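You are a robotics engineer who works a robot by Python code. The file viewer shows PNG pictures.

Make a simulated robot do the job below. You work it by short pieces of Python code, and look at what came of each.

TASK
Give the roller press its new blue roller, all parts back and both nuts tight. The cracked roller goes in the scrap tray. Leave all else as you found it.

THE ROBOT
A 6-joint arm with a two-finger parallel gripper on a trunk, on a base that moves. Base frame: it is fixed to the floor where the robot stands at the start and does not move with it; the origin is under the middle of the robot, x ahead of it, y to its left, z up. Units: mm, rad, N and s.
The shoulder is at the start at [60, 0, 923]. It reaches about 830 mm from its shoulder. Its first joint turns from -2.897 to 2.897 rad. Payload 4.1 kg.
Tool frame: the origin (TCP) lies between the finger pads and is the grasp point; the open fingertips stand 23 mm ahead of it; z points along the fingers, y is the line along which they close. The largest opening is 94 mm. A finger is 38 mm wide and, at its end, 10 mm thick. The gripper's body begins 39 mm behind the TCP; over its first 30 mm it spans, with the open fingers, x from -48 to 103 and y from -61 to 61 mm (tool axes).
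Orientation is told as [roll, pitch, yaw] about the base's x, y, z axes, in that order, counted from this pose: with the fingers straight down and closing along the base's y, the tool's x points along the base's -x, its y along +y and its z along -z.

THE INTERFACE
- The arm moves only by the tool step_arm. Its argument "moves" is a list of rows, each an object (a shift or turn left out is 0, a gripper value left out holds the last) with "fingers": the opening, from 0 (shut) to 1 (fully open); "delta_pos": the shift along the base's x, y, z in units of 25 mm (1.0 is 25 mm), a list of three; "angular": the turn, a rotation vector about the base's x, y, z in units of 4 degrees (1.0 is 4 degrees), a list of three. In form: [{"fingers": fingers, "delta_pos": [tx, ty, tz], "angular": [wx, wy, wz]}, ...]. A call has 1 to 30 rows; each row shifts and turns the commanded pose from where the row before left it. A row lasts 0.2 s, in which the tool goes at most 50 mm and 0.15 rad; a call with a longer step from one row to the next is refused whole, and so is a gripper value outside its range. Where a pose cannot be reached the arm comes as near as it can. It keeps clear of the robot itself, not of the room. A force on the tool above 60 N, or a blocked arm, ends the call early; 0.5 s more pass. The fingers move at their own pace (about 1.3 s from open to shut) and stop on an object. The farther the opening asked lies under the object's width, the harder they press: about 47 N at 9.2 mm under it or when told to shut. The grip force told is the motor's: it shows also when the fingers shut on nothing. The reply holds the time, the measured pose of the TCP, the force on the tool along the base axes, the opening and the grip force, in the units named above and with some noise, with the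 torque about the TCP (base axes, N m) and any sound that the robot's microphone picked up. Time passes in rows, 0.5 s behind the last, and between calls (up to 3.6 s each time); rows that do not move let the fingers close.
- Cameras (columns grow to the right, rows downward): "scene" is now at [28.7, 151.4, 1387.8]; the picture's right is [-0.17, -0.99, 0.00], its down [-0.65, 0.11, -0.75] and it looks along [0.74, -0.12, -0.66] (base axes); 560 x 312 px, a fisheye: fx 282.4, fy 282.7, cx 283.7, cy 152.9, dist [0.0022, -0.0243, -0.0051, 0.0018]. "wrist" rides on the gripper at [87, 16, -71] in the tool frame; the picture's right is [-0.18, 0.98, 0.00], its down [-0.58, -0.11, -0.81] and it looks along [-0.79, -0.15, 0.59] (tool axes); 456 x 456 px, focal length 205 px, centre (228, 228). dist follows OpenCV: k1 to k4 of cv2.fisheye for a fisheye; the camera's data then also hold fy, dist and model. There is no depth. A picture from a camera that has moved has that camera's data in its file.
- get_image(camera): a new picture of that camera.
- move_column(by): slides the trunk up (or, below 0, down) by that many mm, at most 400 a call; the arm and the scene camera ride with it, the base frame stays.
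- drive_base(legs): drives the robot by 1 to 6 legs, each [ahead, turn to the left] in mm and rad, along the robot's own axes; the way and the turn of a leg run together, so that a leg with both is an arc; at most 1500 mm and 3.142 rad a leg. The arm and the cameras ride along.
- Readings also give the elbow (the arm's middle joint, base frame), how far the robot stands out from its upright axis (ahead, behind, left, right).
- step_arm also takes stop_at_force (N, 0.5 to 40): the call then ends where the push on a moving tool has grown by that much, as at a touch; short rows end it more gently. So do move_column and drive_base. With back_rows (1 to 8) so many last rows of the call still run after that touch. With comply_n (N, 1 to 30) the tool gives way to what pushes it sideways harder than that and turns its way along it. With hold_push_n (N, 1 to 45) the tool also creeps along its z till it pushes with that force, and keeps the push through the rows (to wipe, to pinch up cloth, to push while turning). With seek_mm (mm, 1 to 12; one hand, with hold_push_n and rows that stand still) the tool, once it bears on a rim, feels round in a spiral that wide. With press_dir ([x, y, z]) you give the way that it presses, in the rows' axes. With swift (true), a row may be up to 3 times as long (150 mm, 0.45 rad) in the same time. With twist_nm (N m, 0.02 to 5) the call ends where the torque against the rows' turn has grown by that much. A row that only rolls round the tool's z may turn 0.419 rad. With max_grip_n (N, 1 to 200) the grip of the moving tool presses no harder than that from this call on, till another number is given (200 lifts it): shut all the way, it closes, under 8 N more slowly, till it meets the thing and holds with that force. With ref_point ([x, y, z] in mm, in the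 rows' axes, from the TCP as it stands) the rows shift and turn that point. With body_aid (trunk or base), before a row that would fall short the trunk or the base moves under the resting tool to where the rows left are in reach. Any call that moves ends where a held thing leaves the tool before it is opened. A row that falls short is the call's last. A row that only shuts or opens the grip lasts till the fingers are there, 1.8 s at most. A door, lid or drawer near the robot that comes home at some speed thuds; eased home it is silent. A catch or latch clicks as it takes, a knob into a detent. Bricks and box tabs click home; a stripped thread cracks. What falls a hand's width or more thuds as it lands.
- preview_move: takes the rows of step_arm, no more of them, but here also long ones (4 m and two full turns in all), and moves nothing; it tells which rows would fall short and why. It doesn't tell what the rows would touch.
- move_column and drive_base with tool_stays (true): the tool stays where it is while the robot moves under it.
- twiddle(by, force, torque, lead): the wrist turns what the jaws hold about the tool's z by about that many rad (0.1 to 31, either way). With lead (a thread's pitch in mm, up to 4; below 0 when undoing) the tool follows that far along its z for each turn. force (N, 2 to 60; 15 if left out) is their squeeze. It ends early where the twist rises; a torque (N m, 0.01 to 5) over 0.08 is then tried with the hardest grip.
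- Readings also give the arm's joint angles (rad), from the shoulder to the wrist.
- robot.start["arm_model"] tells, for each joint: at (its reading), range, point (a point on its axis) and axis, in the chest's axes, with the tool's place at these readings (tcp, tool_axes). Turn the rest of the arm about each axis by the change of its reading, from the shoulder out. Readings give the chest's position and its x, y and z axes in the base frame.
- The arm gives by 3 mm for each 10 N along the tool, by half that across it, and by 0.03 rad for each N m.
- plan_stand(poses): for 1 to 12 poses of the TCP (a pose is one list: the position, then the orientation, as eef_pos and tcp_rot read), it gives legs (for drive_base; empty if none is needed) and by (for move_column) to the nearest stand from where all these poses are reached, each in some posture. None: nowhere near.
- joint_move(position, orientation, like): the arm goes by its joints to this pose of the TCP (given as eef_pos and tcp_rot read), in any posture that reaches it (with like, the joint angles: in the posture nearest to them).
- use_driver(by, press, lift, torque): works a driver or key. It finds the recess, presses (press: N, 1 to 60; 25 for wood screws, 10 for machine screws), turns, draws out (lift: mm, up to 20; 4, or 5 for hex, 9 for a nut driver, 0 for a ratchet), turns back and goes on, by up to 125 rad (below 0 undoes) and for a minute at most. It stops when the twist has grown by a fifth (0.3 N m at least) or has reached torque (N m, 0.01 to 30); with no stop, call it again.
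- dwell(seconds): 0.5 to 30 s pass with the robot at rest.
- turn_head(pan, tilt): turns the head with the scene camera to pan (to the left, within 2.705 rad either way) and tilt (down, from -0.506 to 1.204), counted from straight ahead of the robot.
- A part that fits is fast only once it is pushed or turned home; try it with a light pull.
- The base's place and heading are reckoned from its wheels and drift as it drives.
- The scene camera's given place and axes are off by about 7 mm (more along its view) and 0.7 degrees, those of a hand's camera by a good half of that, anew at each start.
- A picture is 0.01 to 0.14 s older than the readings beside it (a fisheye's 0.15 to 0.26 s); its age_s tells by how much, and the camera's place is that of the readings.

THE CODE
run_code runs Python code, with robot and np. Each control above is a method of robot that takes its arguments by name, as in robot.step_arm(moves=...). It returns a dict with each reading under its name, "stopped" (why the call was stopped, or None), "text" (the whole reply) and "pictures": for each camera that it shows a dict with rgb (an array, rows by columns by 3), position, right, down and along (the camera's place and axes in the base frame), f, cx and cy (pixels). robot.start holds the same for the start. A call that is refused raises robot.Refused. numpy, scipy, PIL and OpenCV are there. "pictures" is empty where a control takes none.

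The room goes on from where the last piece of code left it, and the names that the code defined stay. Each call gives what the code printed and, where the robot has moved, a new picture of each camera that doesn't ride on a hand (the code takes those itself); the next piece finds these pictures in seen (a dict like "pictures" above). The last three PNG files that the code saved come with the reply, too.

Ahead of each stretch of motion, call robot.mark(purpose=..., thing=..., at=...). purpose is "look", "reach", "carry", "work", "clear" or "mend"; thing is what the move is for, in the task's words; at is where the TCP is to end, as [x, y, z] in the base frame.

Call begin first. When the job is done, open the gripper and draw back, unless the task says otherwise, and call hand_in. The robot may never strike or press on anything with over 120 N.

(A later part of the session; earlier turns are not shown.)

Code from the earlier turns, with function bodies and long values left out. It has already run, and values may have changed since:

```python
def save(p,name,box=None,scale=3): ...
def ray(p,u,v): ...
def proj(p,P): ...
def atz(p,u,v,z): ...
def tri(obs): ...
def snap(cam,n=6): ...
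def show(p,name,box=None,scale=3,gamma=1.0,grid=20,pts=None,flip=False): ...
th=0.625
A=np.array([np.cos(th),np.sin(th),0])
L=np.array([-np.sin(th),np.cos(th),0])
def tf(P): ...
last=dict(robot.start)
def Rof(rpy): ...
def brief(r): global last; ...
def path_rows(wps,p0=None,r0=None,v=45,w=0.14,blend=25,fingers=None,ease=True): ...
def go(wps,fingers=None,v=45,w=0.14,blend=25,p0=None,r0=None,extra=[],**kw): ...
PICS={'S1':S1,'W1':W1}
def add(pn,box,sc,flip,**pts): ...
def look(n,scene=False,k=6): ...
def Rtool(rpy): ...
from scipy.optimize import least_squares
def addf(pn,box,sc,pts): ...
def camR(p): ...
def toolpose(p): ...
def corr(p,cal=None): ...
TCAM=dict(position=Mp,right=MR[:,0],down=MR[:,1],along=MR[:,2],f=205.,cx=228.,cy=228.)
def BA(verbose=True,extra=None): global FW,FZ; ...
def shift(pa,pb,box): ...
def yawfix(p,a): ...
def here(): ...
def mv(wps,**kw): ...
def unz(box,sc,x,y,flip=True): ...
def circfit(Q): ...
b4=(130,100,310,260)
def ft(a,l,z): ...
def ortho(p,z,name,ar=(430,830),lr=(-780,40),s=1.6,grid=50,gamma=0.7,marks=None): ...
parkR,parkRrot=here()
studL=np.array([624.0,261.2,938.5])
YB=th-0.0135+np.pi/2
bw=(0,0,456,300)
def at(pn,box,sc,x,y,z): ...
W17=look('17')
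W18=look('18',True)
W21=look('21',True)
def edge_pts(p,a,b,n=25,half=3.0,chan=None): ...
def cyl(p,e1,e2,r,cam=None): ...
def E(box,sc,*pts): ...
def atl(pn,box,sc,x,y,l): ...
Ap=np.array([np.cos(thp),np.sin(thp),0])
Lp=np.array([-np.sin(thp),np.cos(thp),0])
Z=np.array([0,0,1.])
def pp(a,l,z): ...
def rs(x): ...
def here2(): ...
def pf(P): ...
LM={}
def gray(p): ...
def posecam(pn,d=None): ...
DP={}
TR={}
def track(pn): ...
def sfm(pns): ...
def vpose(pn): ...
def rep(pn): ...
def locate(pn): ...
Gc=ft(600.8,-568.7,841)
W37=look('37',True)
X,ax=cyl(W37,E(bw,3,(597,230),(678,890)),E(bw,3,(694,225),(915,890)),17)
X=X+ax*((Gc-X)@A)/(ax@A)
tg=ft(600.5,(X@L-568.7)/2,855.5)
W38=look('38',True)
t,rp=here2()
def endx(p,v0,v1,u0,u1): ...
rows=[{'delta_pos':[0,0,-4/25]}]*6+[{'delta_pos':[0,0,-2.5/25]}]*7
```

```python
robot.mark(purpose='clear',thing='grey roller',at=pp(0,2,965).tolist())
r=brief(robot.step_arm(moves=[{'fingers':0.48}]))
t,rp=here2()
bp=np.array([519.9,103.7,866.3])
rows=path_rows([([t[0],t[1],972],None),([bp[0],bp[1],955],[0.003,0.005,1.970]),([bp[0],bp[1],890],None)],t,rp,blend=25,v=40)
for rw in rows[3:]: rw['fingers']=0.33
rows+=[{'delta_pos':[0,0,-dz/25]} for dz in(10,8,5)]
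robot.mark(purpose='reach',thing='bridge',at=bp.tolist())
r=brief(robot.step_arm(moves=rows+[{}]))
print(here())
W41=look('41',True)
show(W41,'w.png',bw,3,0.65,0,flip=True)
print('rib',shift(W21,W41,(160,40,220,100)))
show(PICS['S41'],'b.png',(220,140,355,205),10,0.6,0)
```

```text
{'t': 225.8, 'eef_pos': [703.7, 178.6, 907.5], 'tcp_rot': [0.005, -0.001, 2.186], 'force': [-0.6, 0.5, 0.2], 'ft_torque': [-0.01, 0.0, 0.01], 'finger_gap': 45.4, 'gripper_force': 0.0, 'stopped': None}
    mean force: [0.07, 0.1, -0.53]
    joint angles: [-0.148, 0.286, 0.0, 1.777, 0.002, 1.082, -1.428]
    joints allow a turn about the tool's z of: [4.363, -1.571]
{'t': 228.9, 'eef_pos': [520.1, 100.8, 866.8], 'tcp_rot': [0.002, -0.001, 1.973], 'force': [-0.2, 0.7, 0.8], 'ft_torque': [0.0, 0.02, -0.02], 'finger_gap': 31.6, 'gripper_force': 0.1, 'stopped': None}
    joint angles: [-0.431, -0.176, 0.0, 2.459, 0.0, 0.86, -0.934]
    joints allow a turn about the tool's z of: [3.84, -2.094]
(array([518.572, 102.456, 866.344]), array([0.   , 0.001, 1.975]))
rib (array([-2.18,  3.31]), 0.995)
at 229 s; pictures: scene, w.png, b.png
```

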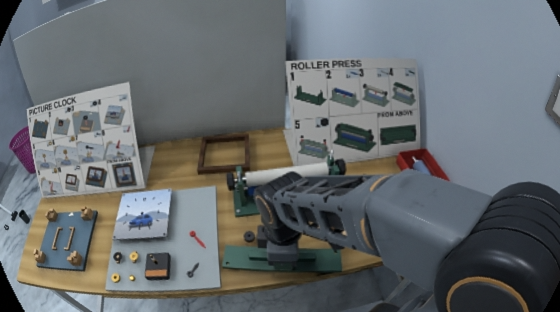

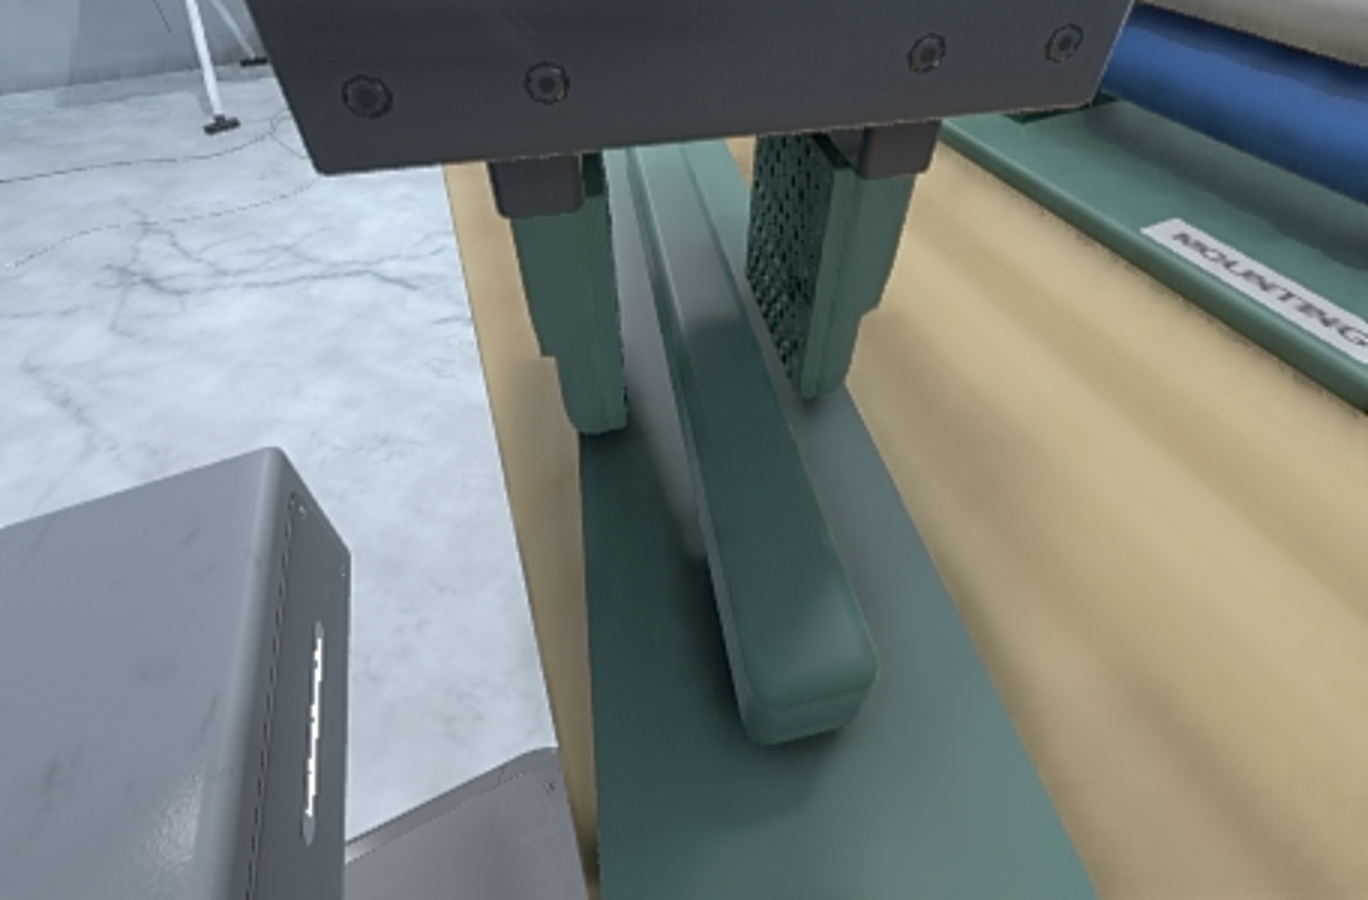

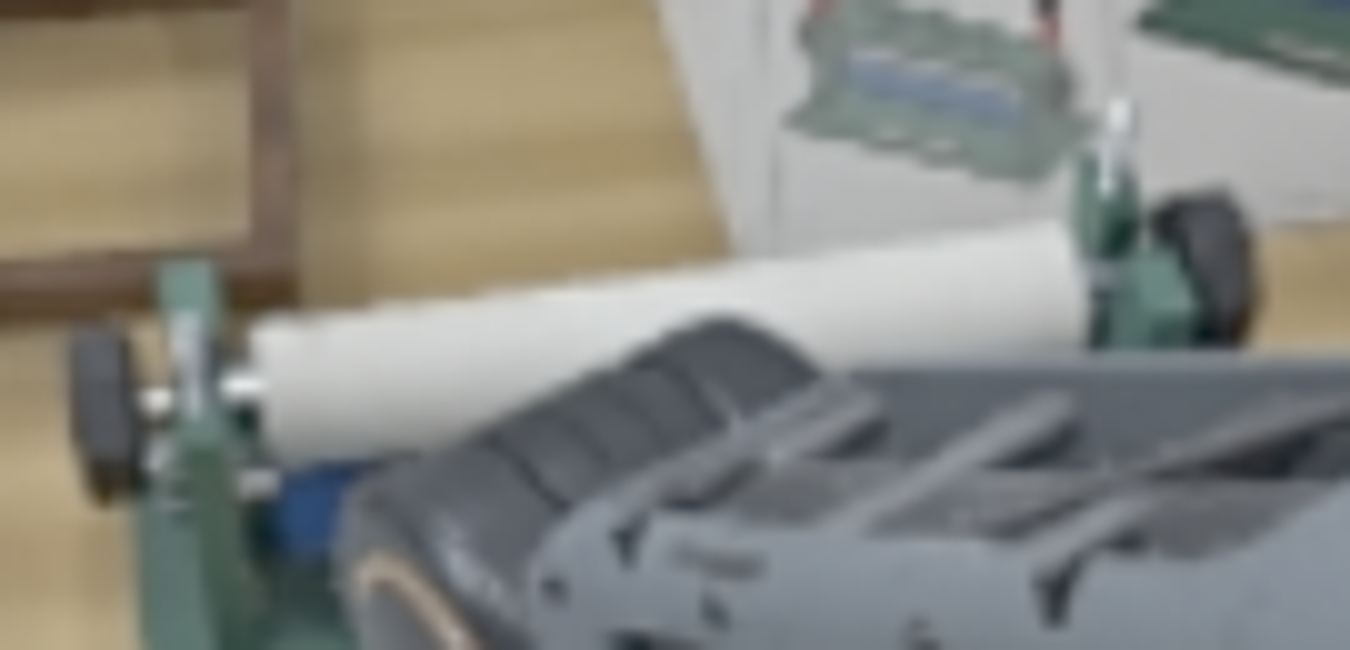

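```python
r=brief(robot.step_arm(moves=[{'fingers':0.0},{},{}]))
W42=look('42');print('rib',shift(W21,W42,(160,40,220,100)))
if 14<last['finger_gap']<18:
    t,rp=here2()
    robot.mark(purpose='carry',thing='bridge',at=pp(0.7,-2,947).tolist())
    ro=[-0.003,0.002,2.184]
    rows=path_rows([([t[0],t[1],900],None),(ft(520,-232,1008),[0,0.002,2.1]),(pp(0.6,-2.0,1008),ro),(pp(0.6,-2.0,990),ro)],t,rp,blend=20,v=36)
    rows+=[{'delta_pos':[0,0,-5.5/25]}]*2
    r=brief(robot.step_arm(moves=rows+[{},{}]))
    W43=look('43',True,10);locate('W43');rep('W17');rep('W18')
    print('rib',shift(W18,W43,(160,40,220,100)),shift(W17,W43,(160,40,220,100)))
    show(W43,'w.png',bw,3,0.65,0,flip=True)
    show(PICS['S43'],'a.png',(215,125,365,225),9,0.65,0)
```

```text
{'t': 230.3, 'eef_pos': [520.3, 101.1, 866.7], 'tcp_rot': [0.002, 0.0, 1.965], 'force': [0.6, -0.4, -0.6], 'ft_torque': [0.02, 0.01, 0.03], 'finger_gap': 15.3, 'gripper_force': 47.1, 'stopped': None}
    mean force: [0.29, 0.13, 0.03]
    joint angles: [-0.431, -0.176, 0.0, 2.459, 0.0, 0.86, -0.927]
    joints allow a turn about the tool's z of: [3.84, -2.094]
rib (array([0.35, 1.51]), 0.992)
{'t': 233.4, 'eef_pos': [707.0, 177.8, 977.8], 'tcp_rot': [0.0, 0.005, 2.185], 'force': [-0.2, -0.3, -4.2], 'ft_torque': [0.0, -0.01, -0.01], 'finger_gap': 15.3, 'gripper_force': 47.1, 'stopped': None}
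    mean force: [0.31, 0.25, -4.51]
    joint angles: [-0.147, 0.223, 0.0, 1.642, -0.005, 1.276, -1.428]
    joints allow a turn about the tool's z of: [4.363, -1.571]
W43 vis [  1.83   0.54 978.47] [  -2.     3.  2186.9] read [  1.6   2.  978.1] [  2.   -1.1 977.8] 14 0.27
W17 vis [  1.07  -1.07 946.87] [  -3.8    5.2 2185.3] read [  1.7  -0.9 947.3] [  0.8  -0.8 945.9] 14 0.08
W18 vis [  0.76  -1.7  993.19] [  -5.8    3.9 2185.8] read [  0.4  -1.6 992.2] [  1.5  -3.3 992.8] 9 0.16
rib (array([0.46, 1.66]), 0.994) (array([0.45, 1.69]), 0.992)
at 233 s; pictures: scene, w.png, a.png
```

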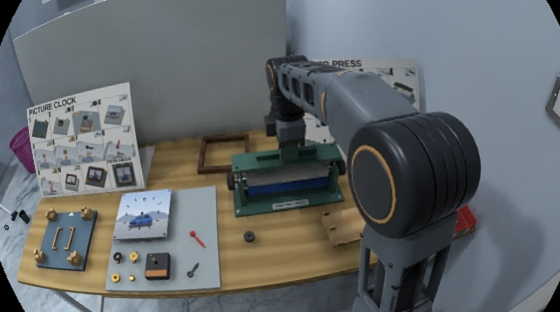

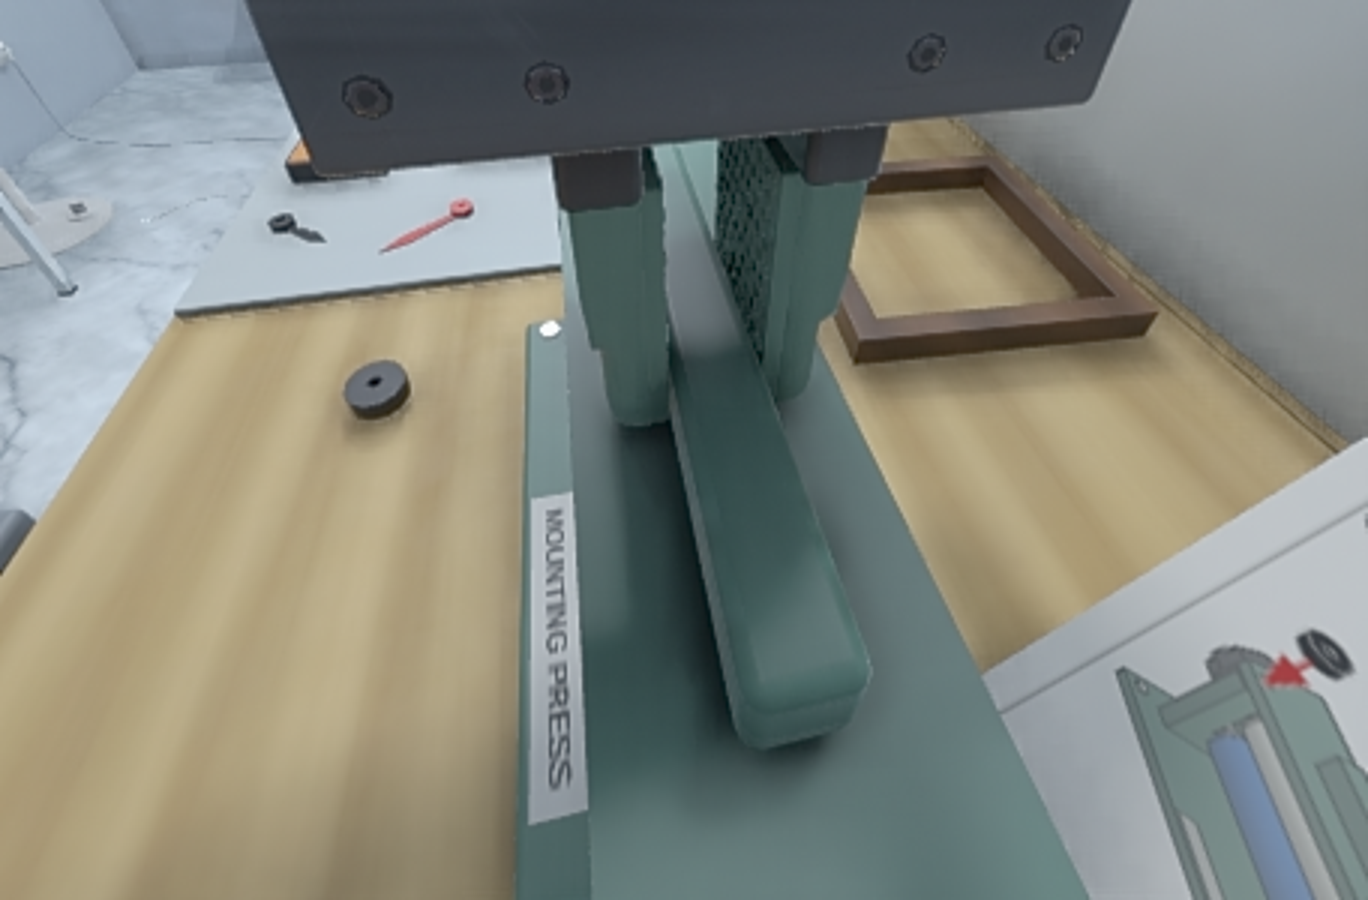

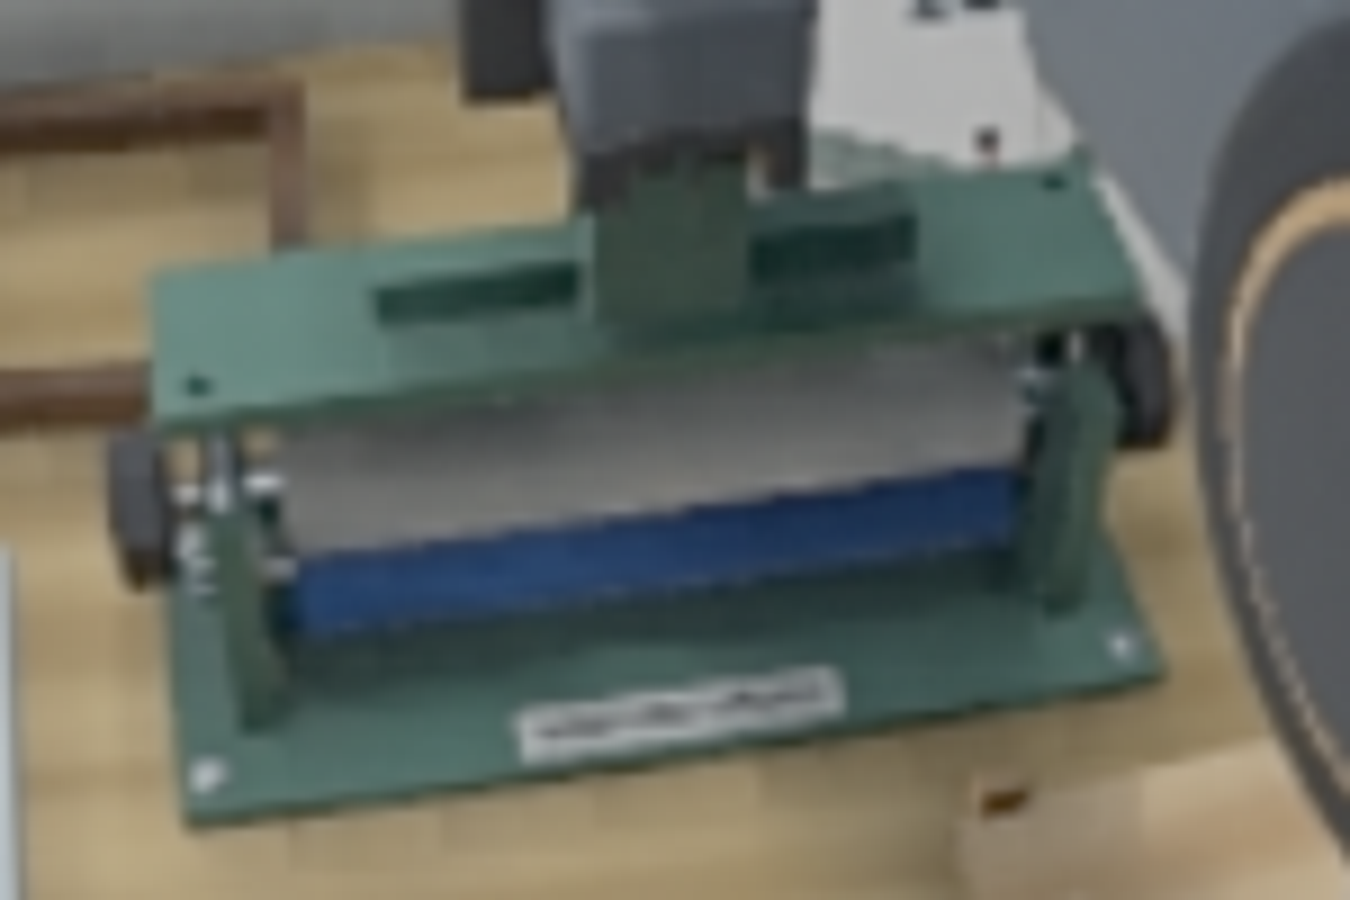

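```python
def nudge(da,dl,dz,dyaw=0,n=2,extra=[{},{}],**kw):
    d=(da*Ap+dl*Lp+dz*Z)/25/n
    return brief(robot.step_arm(moves=[{'delta_pos':d.tolist(),'angular':[0,0,dyaw/np.radians(4)/n]}]*n+list(extra),**kw))
r=nudge(-1.3,-2.1,-3,-0.003)
W44=look('44',True,10);locate('W44')
```

```text
{'t': 234.3, 'eef_pos': [707.3, 175.7, 975.2], 'tcp_rot': [0.002, 0.005, 2.185], 'force': [0.4, -0.4, -4.7], 'ft_torque': [-0.02, 0.0, -0.01], 'finger_gap': 15.3, 'gripper_force': 47.1, 'stopped': None}
    mean force: [-0.43, 0.11, -4.35]
    joint angles: [-0.143, 0.222, 0.0, 1.655, -0.005, 1.267, -1.431]
    joints allow a turn about the tool's z of: [4.363, -1.571]
W44 vis [  0.4   -1.25 975.24] [  -1.7    3.4 2186.7] read [  1.2  -0.9 974.1] [  1.   -3.  975.2] 11 0.68
at 234 s; pictures: scene
```

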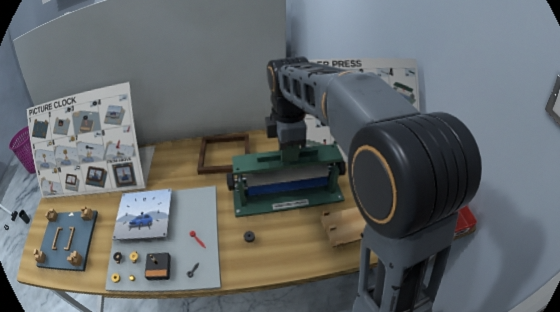

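```python
def locate(pn):
    for _ in range(3):
        track(pn);ks=list(TR[pn])
        f=lambda d:np.concatenate([np.ravel(proj(posecam(pn,d),[LM[k]['X'] for k in ks])-[TR[pn][k] for k in ks])/0.15,d[:3]/1.5,d[3:]/0.004])
        x=least_squares(f,np.zeros(6),x_scale=[1,1,1,.003,.003,.003]).x
        DP[pn]=least_squares(f,x,loss='soft_l1',f_scale=1.5,x_scale=[1,1,1,.003,.003,.003]).x
    rep(pn);return vpose(pn)
locate('W43');t,rp=locate('W44');locate('W17')
q=pf(t)
if abs(q[0]-0.55)<0.7 and abs(q[1]+1.5)<0.7:
    r=brief(robot.step_arm(moves=[{'delta_pos':[0,0,-2/25],'angular':[0,0,-0.001/np.radians(4)]}]*2+[{'delta_pos':[0,0,-3/25]}]*7+[{'delta_pos':[0,0,-2/25]}]*6,stop_at_force=7))
    W45=look('45',True,10);locate('W45')
    show(PICS['S45'],'a.png',(215,125,365,225),9,0.65,0)
```

```text
W43 vis [  1.77   0.55 978.5 ] [  -2.     3.2 2186.8] read [  1.6   2.  978.1] [  2.   -1.1 977.8] 13 0.32
W44 vis [  0.41  -1.25 975.26] [  -1.6    3.4 2186.7] read [  1.2  -0.9 974.1] [  1.   -3.  975.2] 11 0.66
W17 vis [  1.09  -1.07 946.88] [  -3.7    5.2 2185.2] read [  1.7  -0.9 947.3] [  0.8  -0.8 945.9] 14 0.08
{'t': 237.5, 'eef_pos': [706.8, 175.7, 948.1], 'tcp_rot': [0.002, 0.002, 2.185], 'force': [-0.2, -0.6, -2.7], 'ft_torque': [0.22, 0.12, 0.04], 'finger_gap': 15.3, 'gripper_force': 46.6, 'stopped': "stopped in row 14: the force on the tool changed by as much as was asked; the commanded pose now lies on the row's line, as far along as the tool got"}
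    joint angles: [-0.141, 0.241, 0.0, 1.714, 0.0, 1.189, -1.435]
    joints allow a turn about the tool's z of: [4.363, -1.571]
    stopped in row 14: the force on the tool changed by as much as was asked; the commanded pose now lies on the row's line, as far along as the tool got
W45 vis [  0.34  -1.71 947.72] [  -0.2    0.1 2185.9] read [ -0.6  -1.6 947.5] [  0.6  -2.7 948.1] 14 0.09
at 238 s; pictures: scene, a.png
```

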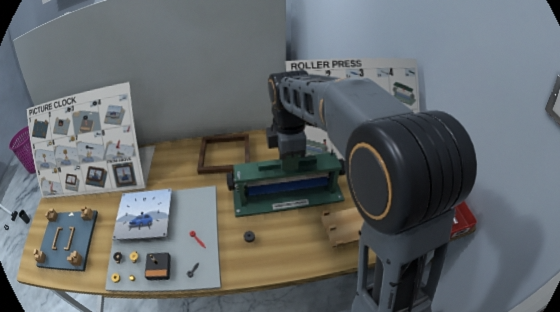

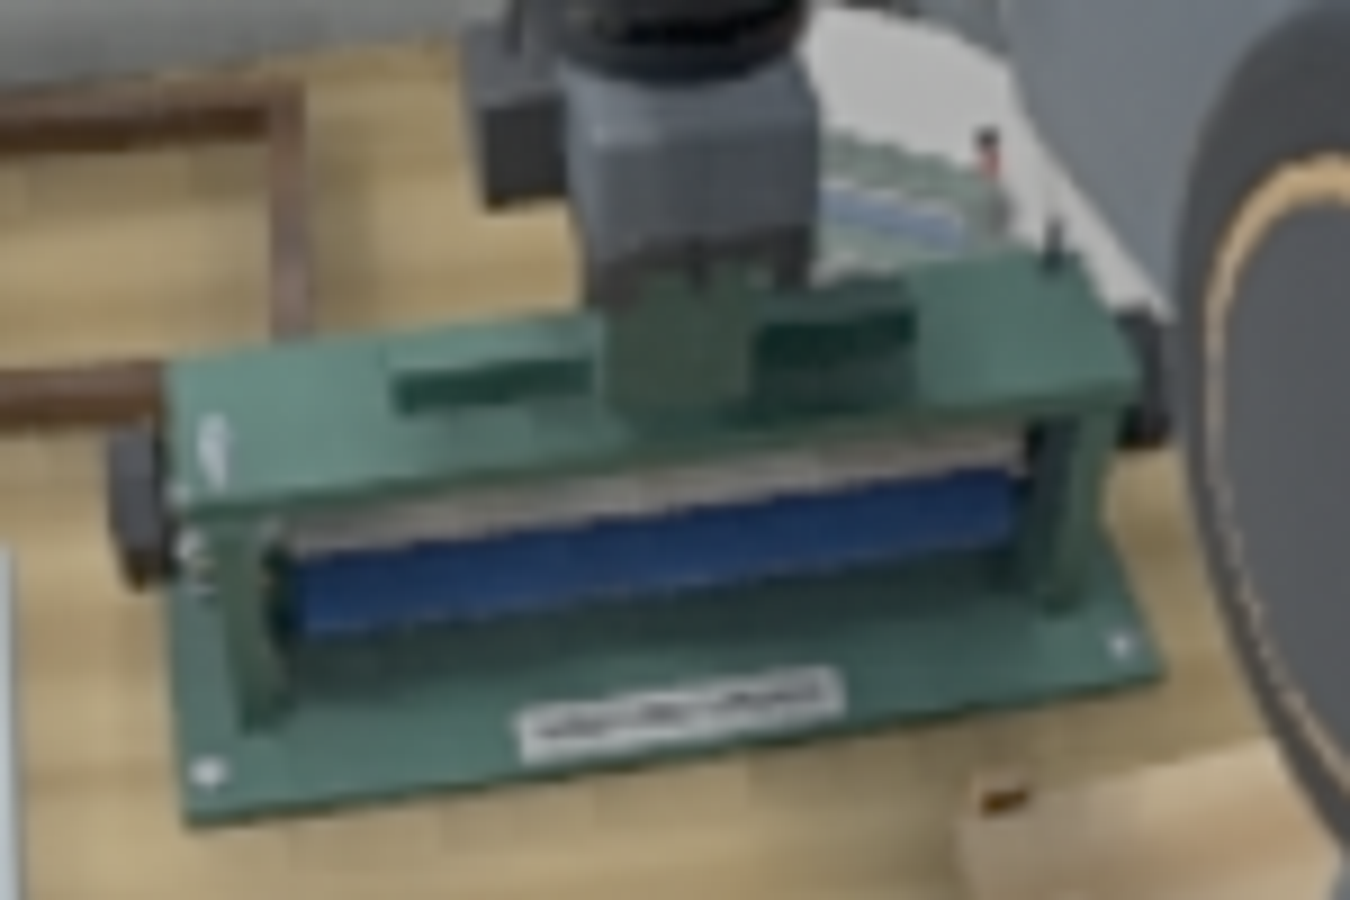

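```python
robot.mark(purpose='work',thing='bridge',at=pp(0.4,-1.7,946.5).tolist())
r=nudge(0,0,-3.5,n=3)
W46=look('46');locate('W46')
robot.mark(purpose='clear',thing='bridge',at=pp(0.4,-1.7,985).tolist())
r=brief(robot.step_arm(moves=[{'fingers':0.40}]))
t,rp=here2()
nl=ft(556.5,-155.7,844.6)
robot.mark(purpose='reach',thing='left nut',at=nl.tolist())
r=go([([t[0],t[1],992],None),([nl[0],nl[1],985],[0,0,2.194]),([nl[0],nl[1],864],None)],p0=t,r0=rp,blend=22,v=40,extra=[{},{}])
W47=look('47',True)
print(tf(here()[0]),tf(last['eef_pos']))
show(W47,'w.png',b4,7,0.6,0,flip=True,pts=[proj(corr(TCAM),[0,0,here2()[0][2]-833.3])-.5])
show(PICS['S47'],'a.png',(215,125,365,225),9,0.65,0)
```

```text
{'t': 238.6, 'eef_pos': [706.8, 175.5, 948.1], 'tcp_rot': [0.0, 0.002, 2.185], 'force': [-1.7, 0.9, 1.3], 'ft_torque': [0.43, 0.23, 0.09], 'finger_gap': 15.3, 'gripper_force': 47.7, 'stopped': None}
    mean force: [-1.29, 1.97, 2.41]
    joint angles: [-0.14, 0.241, 0.0, 1.714, 0.0, 1.187, -1.436]
    joints allow a turn about the tool's z of: [4.363, -1.571]
W46 vis [  0.27  -1.78 947.73] [  -0.7    0.2 2186.7] read [ -0.8  -1.6 947.5] [  0.5  -2.9 948.1] 14 0.09
{'t': 240.2, 'eef_pos': [706.7, 175.4, 948.1], 'tcp_rot': [0.0, 0.002, 2.185], 'force': [-1.6, 0.2, 0.6], 'ft_torque': [0.03, -0.01, 0.02], 'finger_gap': 37.4, 'gripper_force': 0.0, 'stopped': None}
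    mean force: [-0.25, -0.15, -0.73]
    joint angles: [-0.14, 0.241, 0.0, 1.714, 0.0, 1.187, -1.435]
    joints allow a turn about the tool's z of: [4.363, -1.571]
{'t': 242.7, 'eef_pos': [546.6, 198.4, 859.7], 'tcp_rot': [-0.001, 0.002, 2.185], 'force': [0.1, -0.5, -0.3], 'ft_torque': [0.03, 0.01, 0.02], 'finger_gap': 37.4, 'gripper_force': 0.0, 'stopped': None}
    mean force: [0.32, 0.19, -0.55]
    joint angles: [-0.504, 0.131, 0.0, 2.147, -0.003, 0.864, -1.07]
    joints allow a turn about the tool's z of: [4.014, -1.92]
[ 558.6  -158.11  859.32] [ 559.356 -158.919  859.7  ]
at 243 s; pictures: scene, w.png, a.png
```

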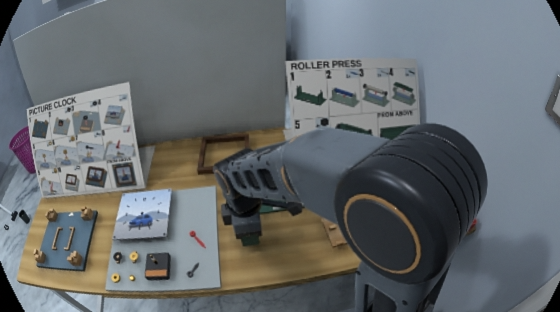

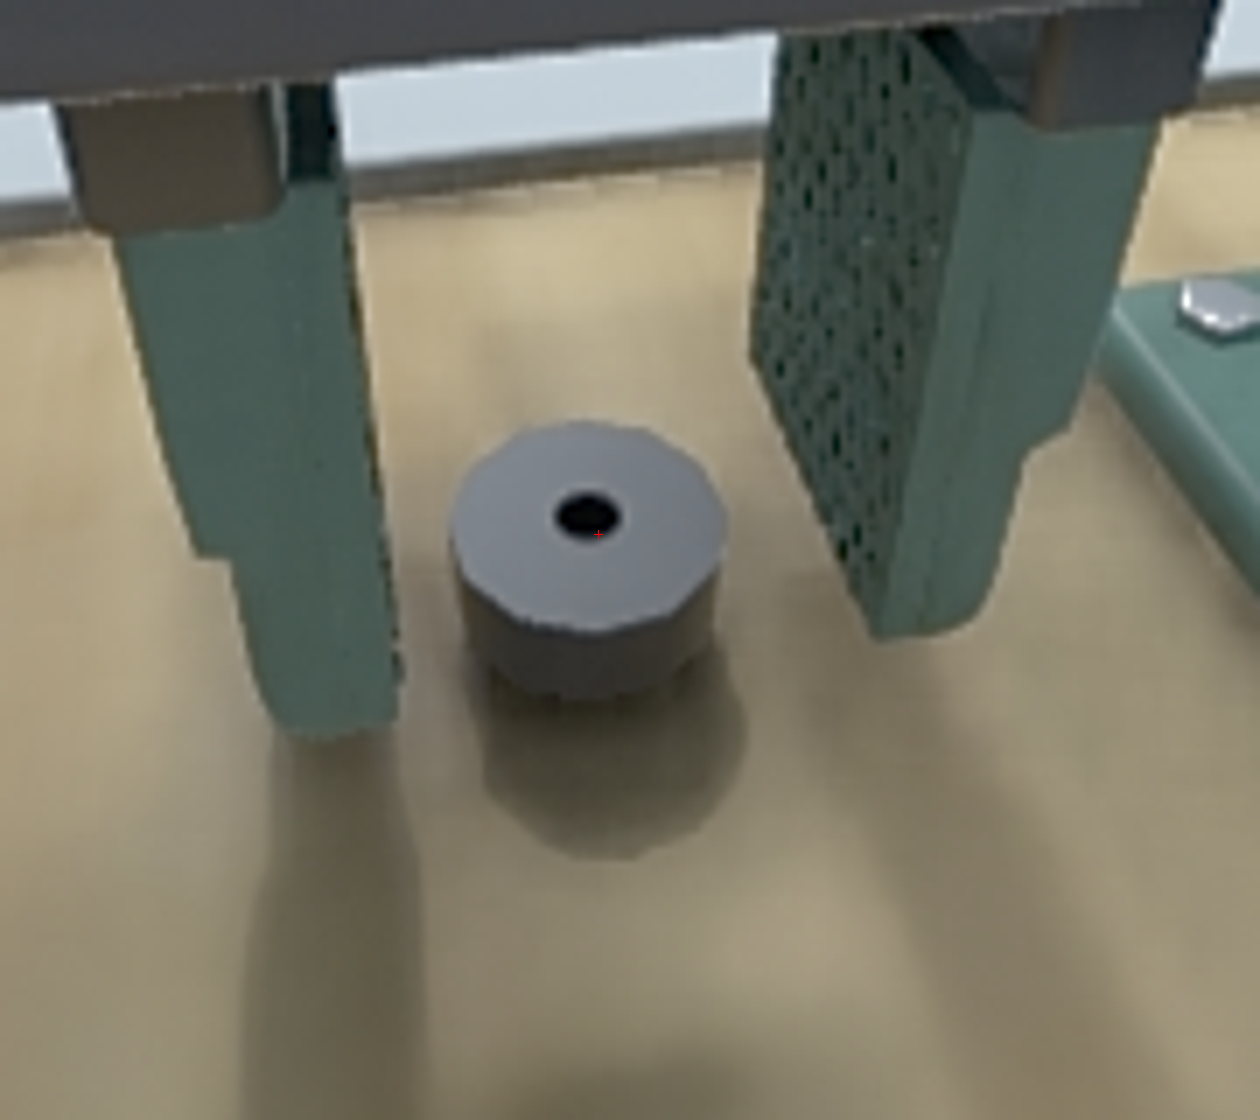

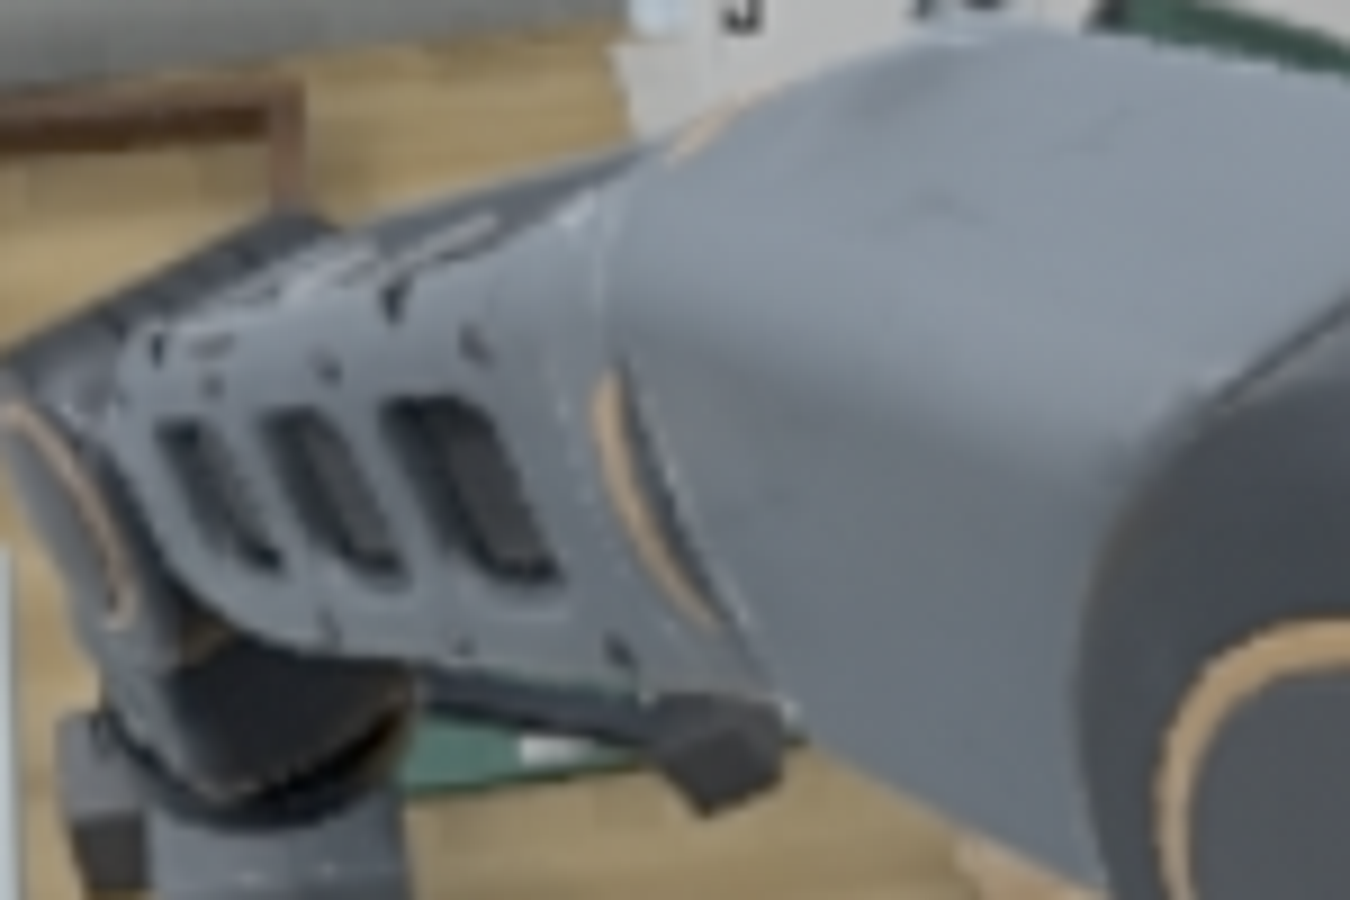

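```python
def intool(x,y,depth,box=b4,sc=7): return atz(corr(TCAM),*unz(box,sc,x,y),depth)
def hole(p,guess):
    g=gray(p);u,v=unz(b4,7,*guess);u0,v0=int(u)-9,int(v)-7;s=g[v0:v0+15,u0:u0+19]
    bg=np.median(np.r_[s[0],s[-1],s[:,0],s[:,-1]]);w=np.clip((bg-s)/(bg-s.min())*2-0.5,0,1)
    V_,U_=np.mgrid[:15,:19];return np.array([u0+.5+(w*U_).sum()/w.sum(),v0+.5+(w*V_).sum()/w.sum()])
t,rp=here2()
o=atz(corr(TCAM),*hole(W47,(588,516)),t[2]-833.3);print(o)
X=t+Rtool(rp)@o;print(tf(X))
V=[intool(x,y,o[2]) for x,y in[(585,419),(652,428),(704,465),(727,518),(712,574),(665,617),(593,633),(522,622),(468,583),(450,527),(470,472),(520,433)]]
ang=np.angle(np.mean([np.exp(12j*np.arctan2(v[1]-o[1],v[0]-o[0])) for v in V]))/12;print(np.degrees(ang),circfit(V))
yw=rp[2]-ang-np.pi/12
r=go([([X[0],X[1],845.0],[0,0,yw])],p0=t,r0=rp,v=8,w=0.1,extra=[{'fingers':0.0},{},{}])
W48=look('48');print(tf(here()[0]),tf(last['eef_pos']))
show(W48,'w.png',b4,7,0.6,0,flip=True,pts=[proj(corr(TCAM),[0,0,here2()[0][2]-833.3])-.5])
```

```text
[-2.368  0.501 26.21 ]
[ 558.545 -156.202  833.294]
9.05030564786818 (array([-2.257,  0.463]), np.float64(13.128799713684417))
{'t': 245.5, 'eef_pos': [541.1, 201.9, 844.4], 'tcp_rot': [0.0, 0.005, 1.767], 'force': [0.5, -0.1, -0.7], 'ft_torque': [0.01, -0.03, -0.01], 'finger_gap': 24.6, 'gripper_force': 47.3, 'stopped': None}
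    mean force: [0.09, 0.02, 0.2]
    joint angles: [-0.518, 0.164, 0.0, 2.154, -0.005, 0.827, -0.635]
    joints allow a turn about the tool's z of: [3.665, -2.269]
[ 558.531 -154.544  845.417] [ 556.943 -152.863  844.4  ]
at 246 s; pictures: scene, w.png
```

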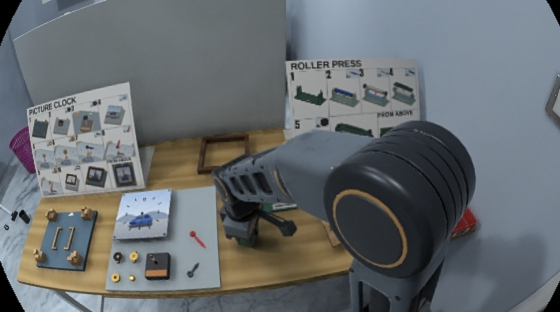

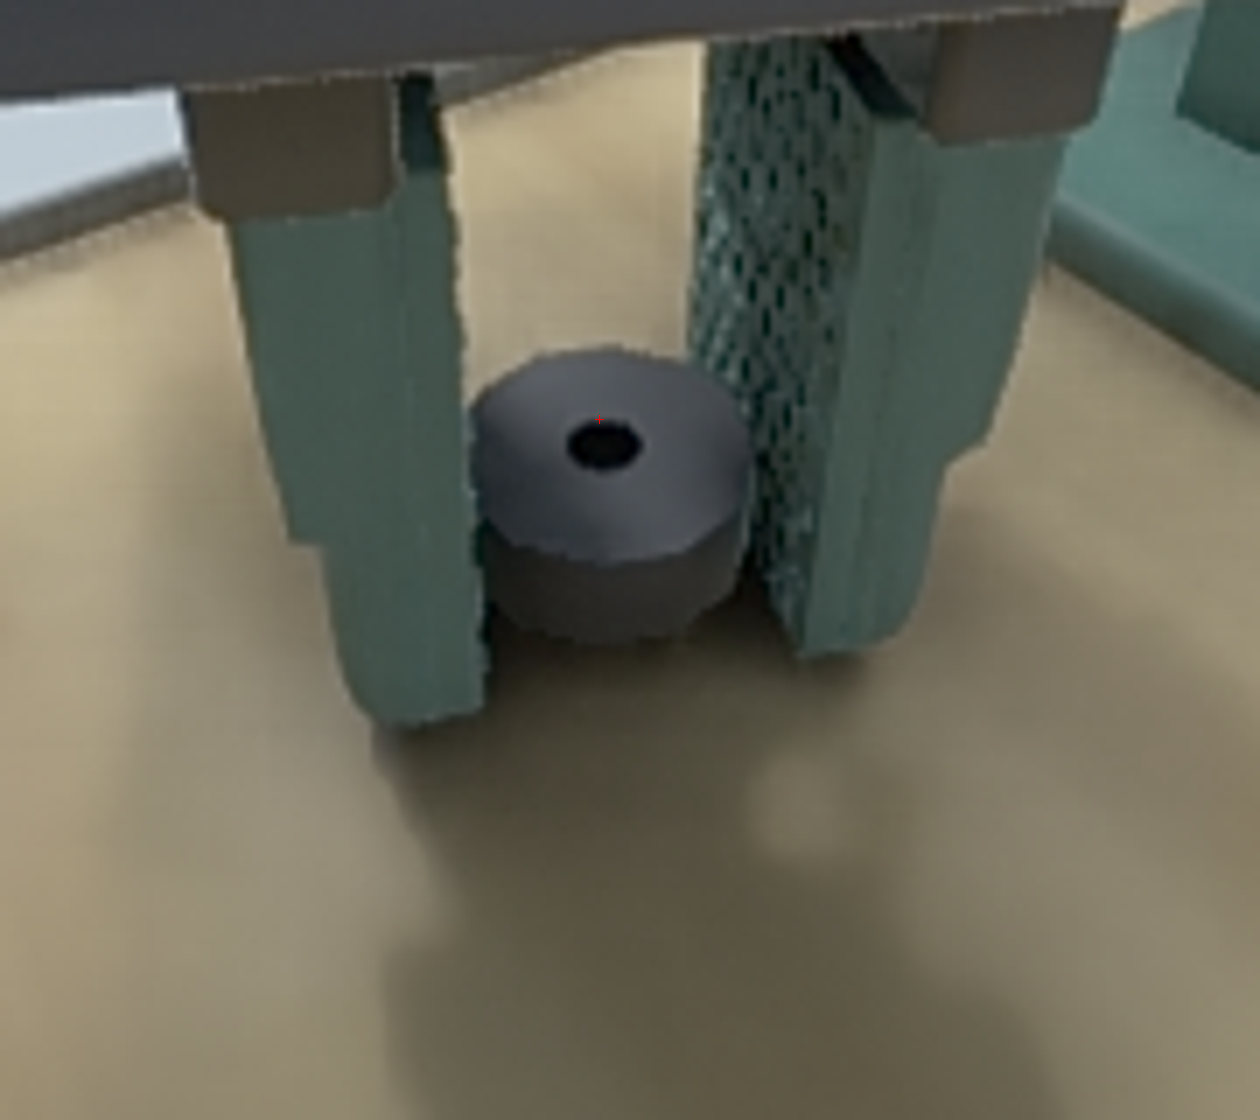

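```python
t,rp=here2()
oN=atz(corr(TCAM),*hole(W48,(604,446)),t[2]-833.3);print(oN)
ro=[0,0.002,YB];tg=studL-Rtool(ro)@[oN[0],oN[1],0]
robot.mark(purpose='carry',thing='left nut',at=[float(tg[0]),float(tg[1]),951])
rows=path_rows([([t[0],t[1],900],None),([t[0],t[1],995],[0,0.002,YB-0.15]),([tg[0],tg[1],995],ro),([tg[0],tg[1],982],ro)],t,rp,blend=20,v=38)
rows+=[{'delta_pos':[0,0,-5.5/25]}]*2
r=brief(robot.step_arm(moves=rows+[{},{}]))
W49=look('49',True,10);print(here(),tg)
t,rp=here2()
show(W49,'w.png',b4,7,0.55,0,flip=True,pts=[proj(corr(TCAM),[oN[0],oN[1],t[2]-938.5])-.5,proj(corr(TCAM),[oN[0],oN[1],t[2]-920.3])-.5])
show(W49,'a.png',bw,3,0.65,0,flip=True)
print(hole(W48,(604,446)),hole(W49,(604,446)))
```

```text
[ 3.546  0.747 11.608]
{'t': 248.2, 'eef_pos': [623.2, 263.6, 972.3], 'tcp_rot': [0.002, 0.003, 2.183], 'force': [-0.5, -0.4, -0.3], 'ft_torque': [0.04, -0.03, -0.01], 'finger_gap': 24.6, 'gripper_force': 46.7, 'stopped': None}
    mean force: [0.04, 0.24, -0.01]
    joint angles: [-0.414, 0.271, 0.0, 1.599, -0.002, 1.272, -1.161]
    joints allow a turn about the tool's z of: [4.014, -1.745]
(array([621.627, 265.456, 971.911]), array([-0.   ,  0.002,  2.184])) [622.576 264.532 938.493]
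[224.467 195.789] [223.615 196.379]
at 248 s; pictures: scene, w.png, a.png
```

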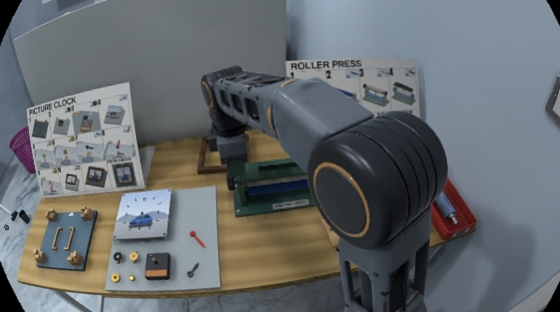

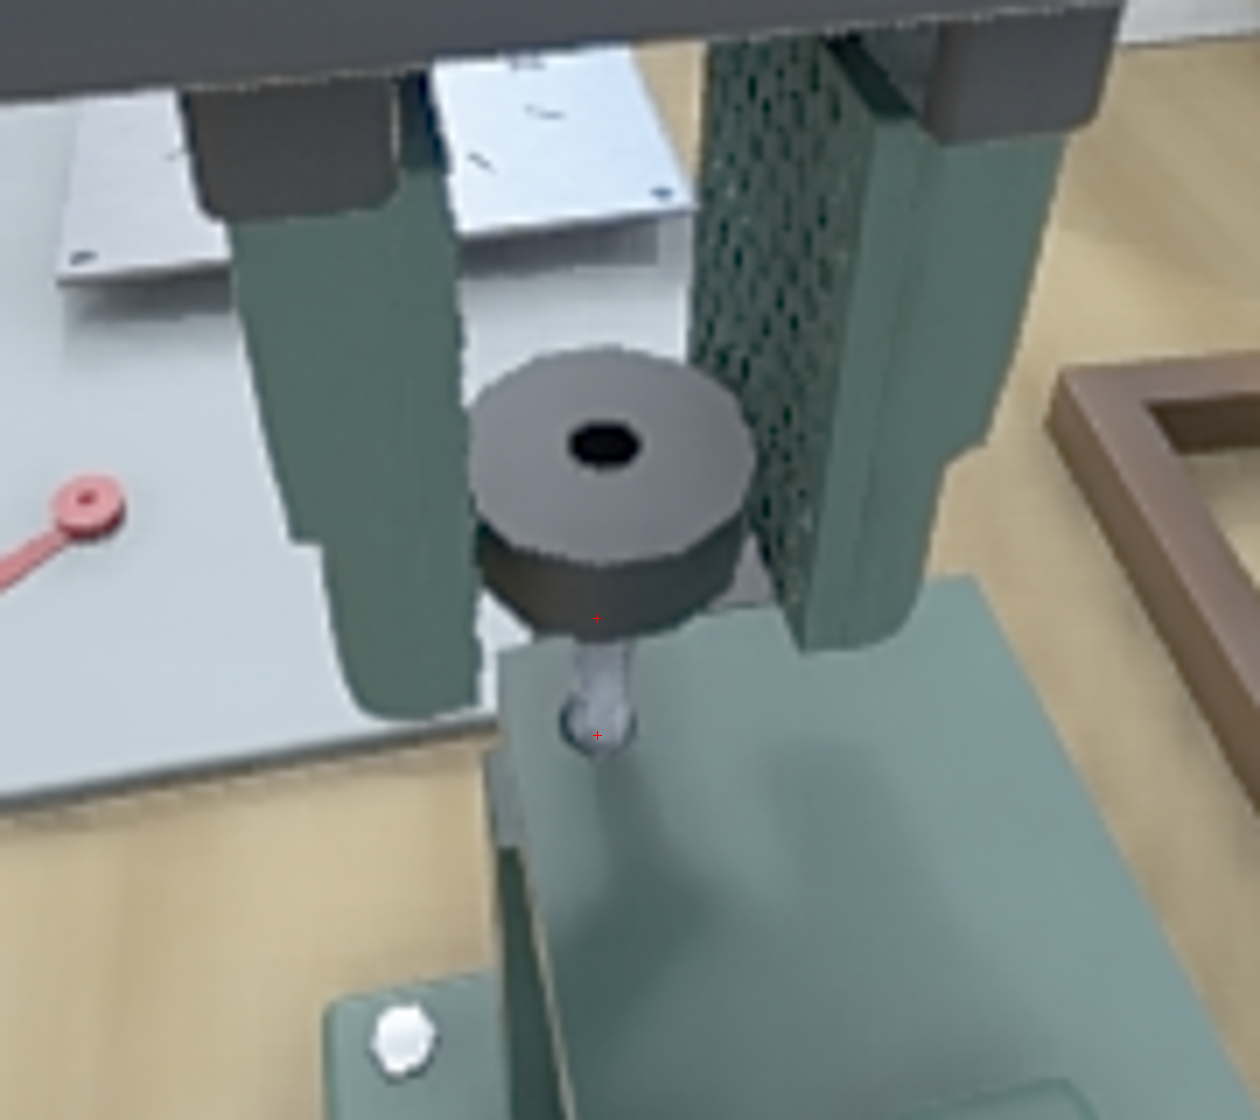

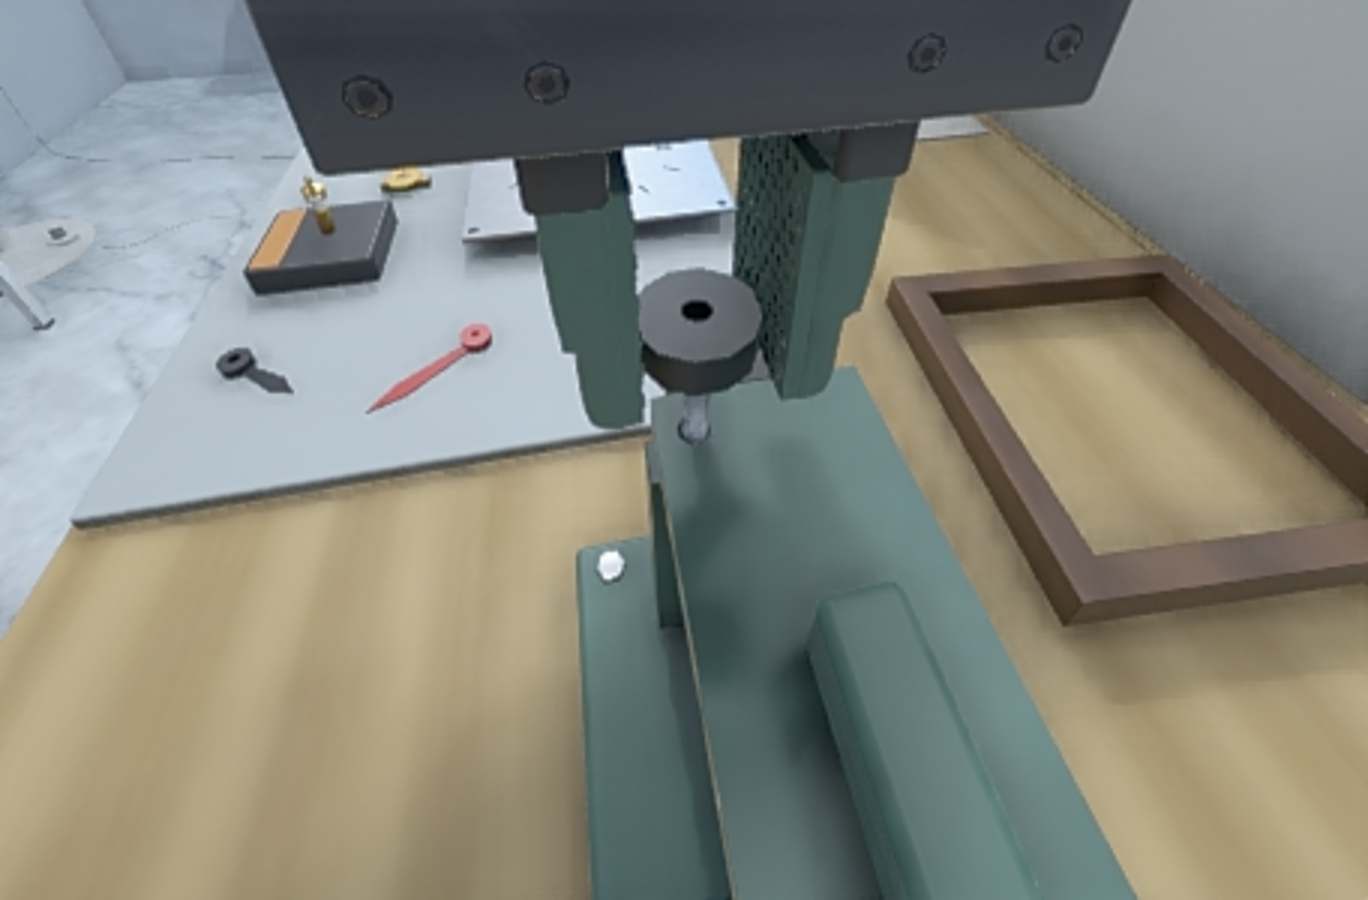

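```python
oN=atz(corr(TCAM),*hole(W49,(604,446)),oN[2]);print(oN)
for dz in(-1,0,1): print(intool(599.5,724,t[2]-920.3+dz))
bz=(209,145,241,177)
show(W49,'a.png',bz,30,0.6,0,flip=True,pts=[proj(corr(TCAM),[oN[0]+3*np.cos(a),oN[1]+3*np.sin(a),t[2]-920.3])-.5 for a in np.arange(12)*np.pi/6])
print('rib end',pf(atz(corr(W49),*unz(bw,3,857,592),937)),'bridge corners',pf(atz(corr(W49),*unz(b4,7,499,652),920.3)),pf(atz(corr(W49),*unz(b4,7,975,575),920.3)),'scrL',at('W49',b4,7,403,1040,831.5))
locate('W49');print(pf(studL))
```

```text
[ 3.164  0.155 11.608]
[ 2.916  0.38  50.805]
[ 2.236  0.237 51.805]
[ 1.555  0.095 52.805]
rib end [ -0.061  70.917 937.   ] bridge corners [-26.604 127.799 920.3  ] [ 27.169 128.093 920.3  ] scrL [ 634.05 -136.07  831.5 ]
W49 vis [-20.84 122.43 971.69] [  -5.6   -2.6 2187.2] read [-17.6 119.7 971.9] [-17.4 117.2 972.3] 4 0.3
[-18.112 114.824 938.5  ]
at 248 s; pictures: a.png
```

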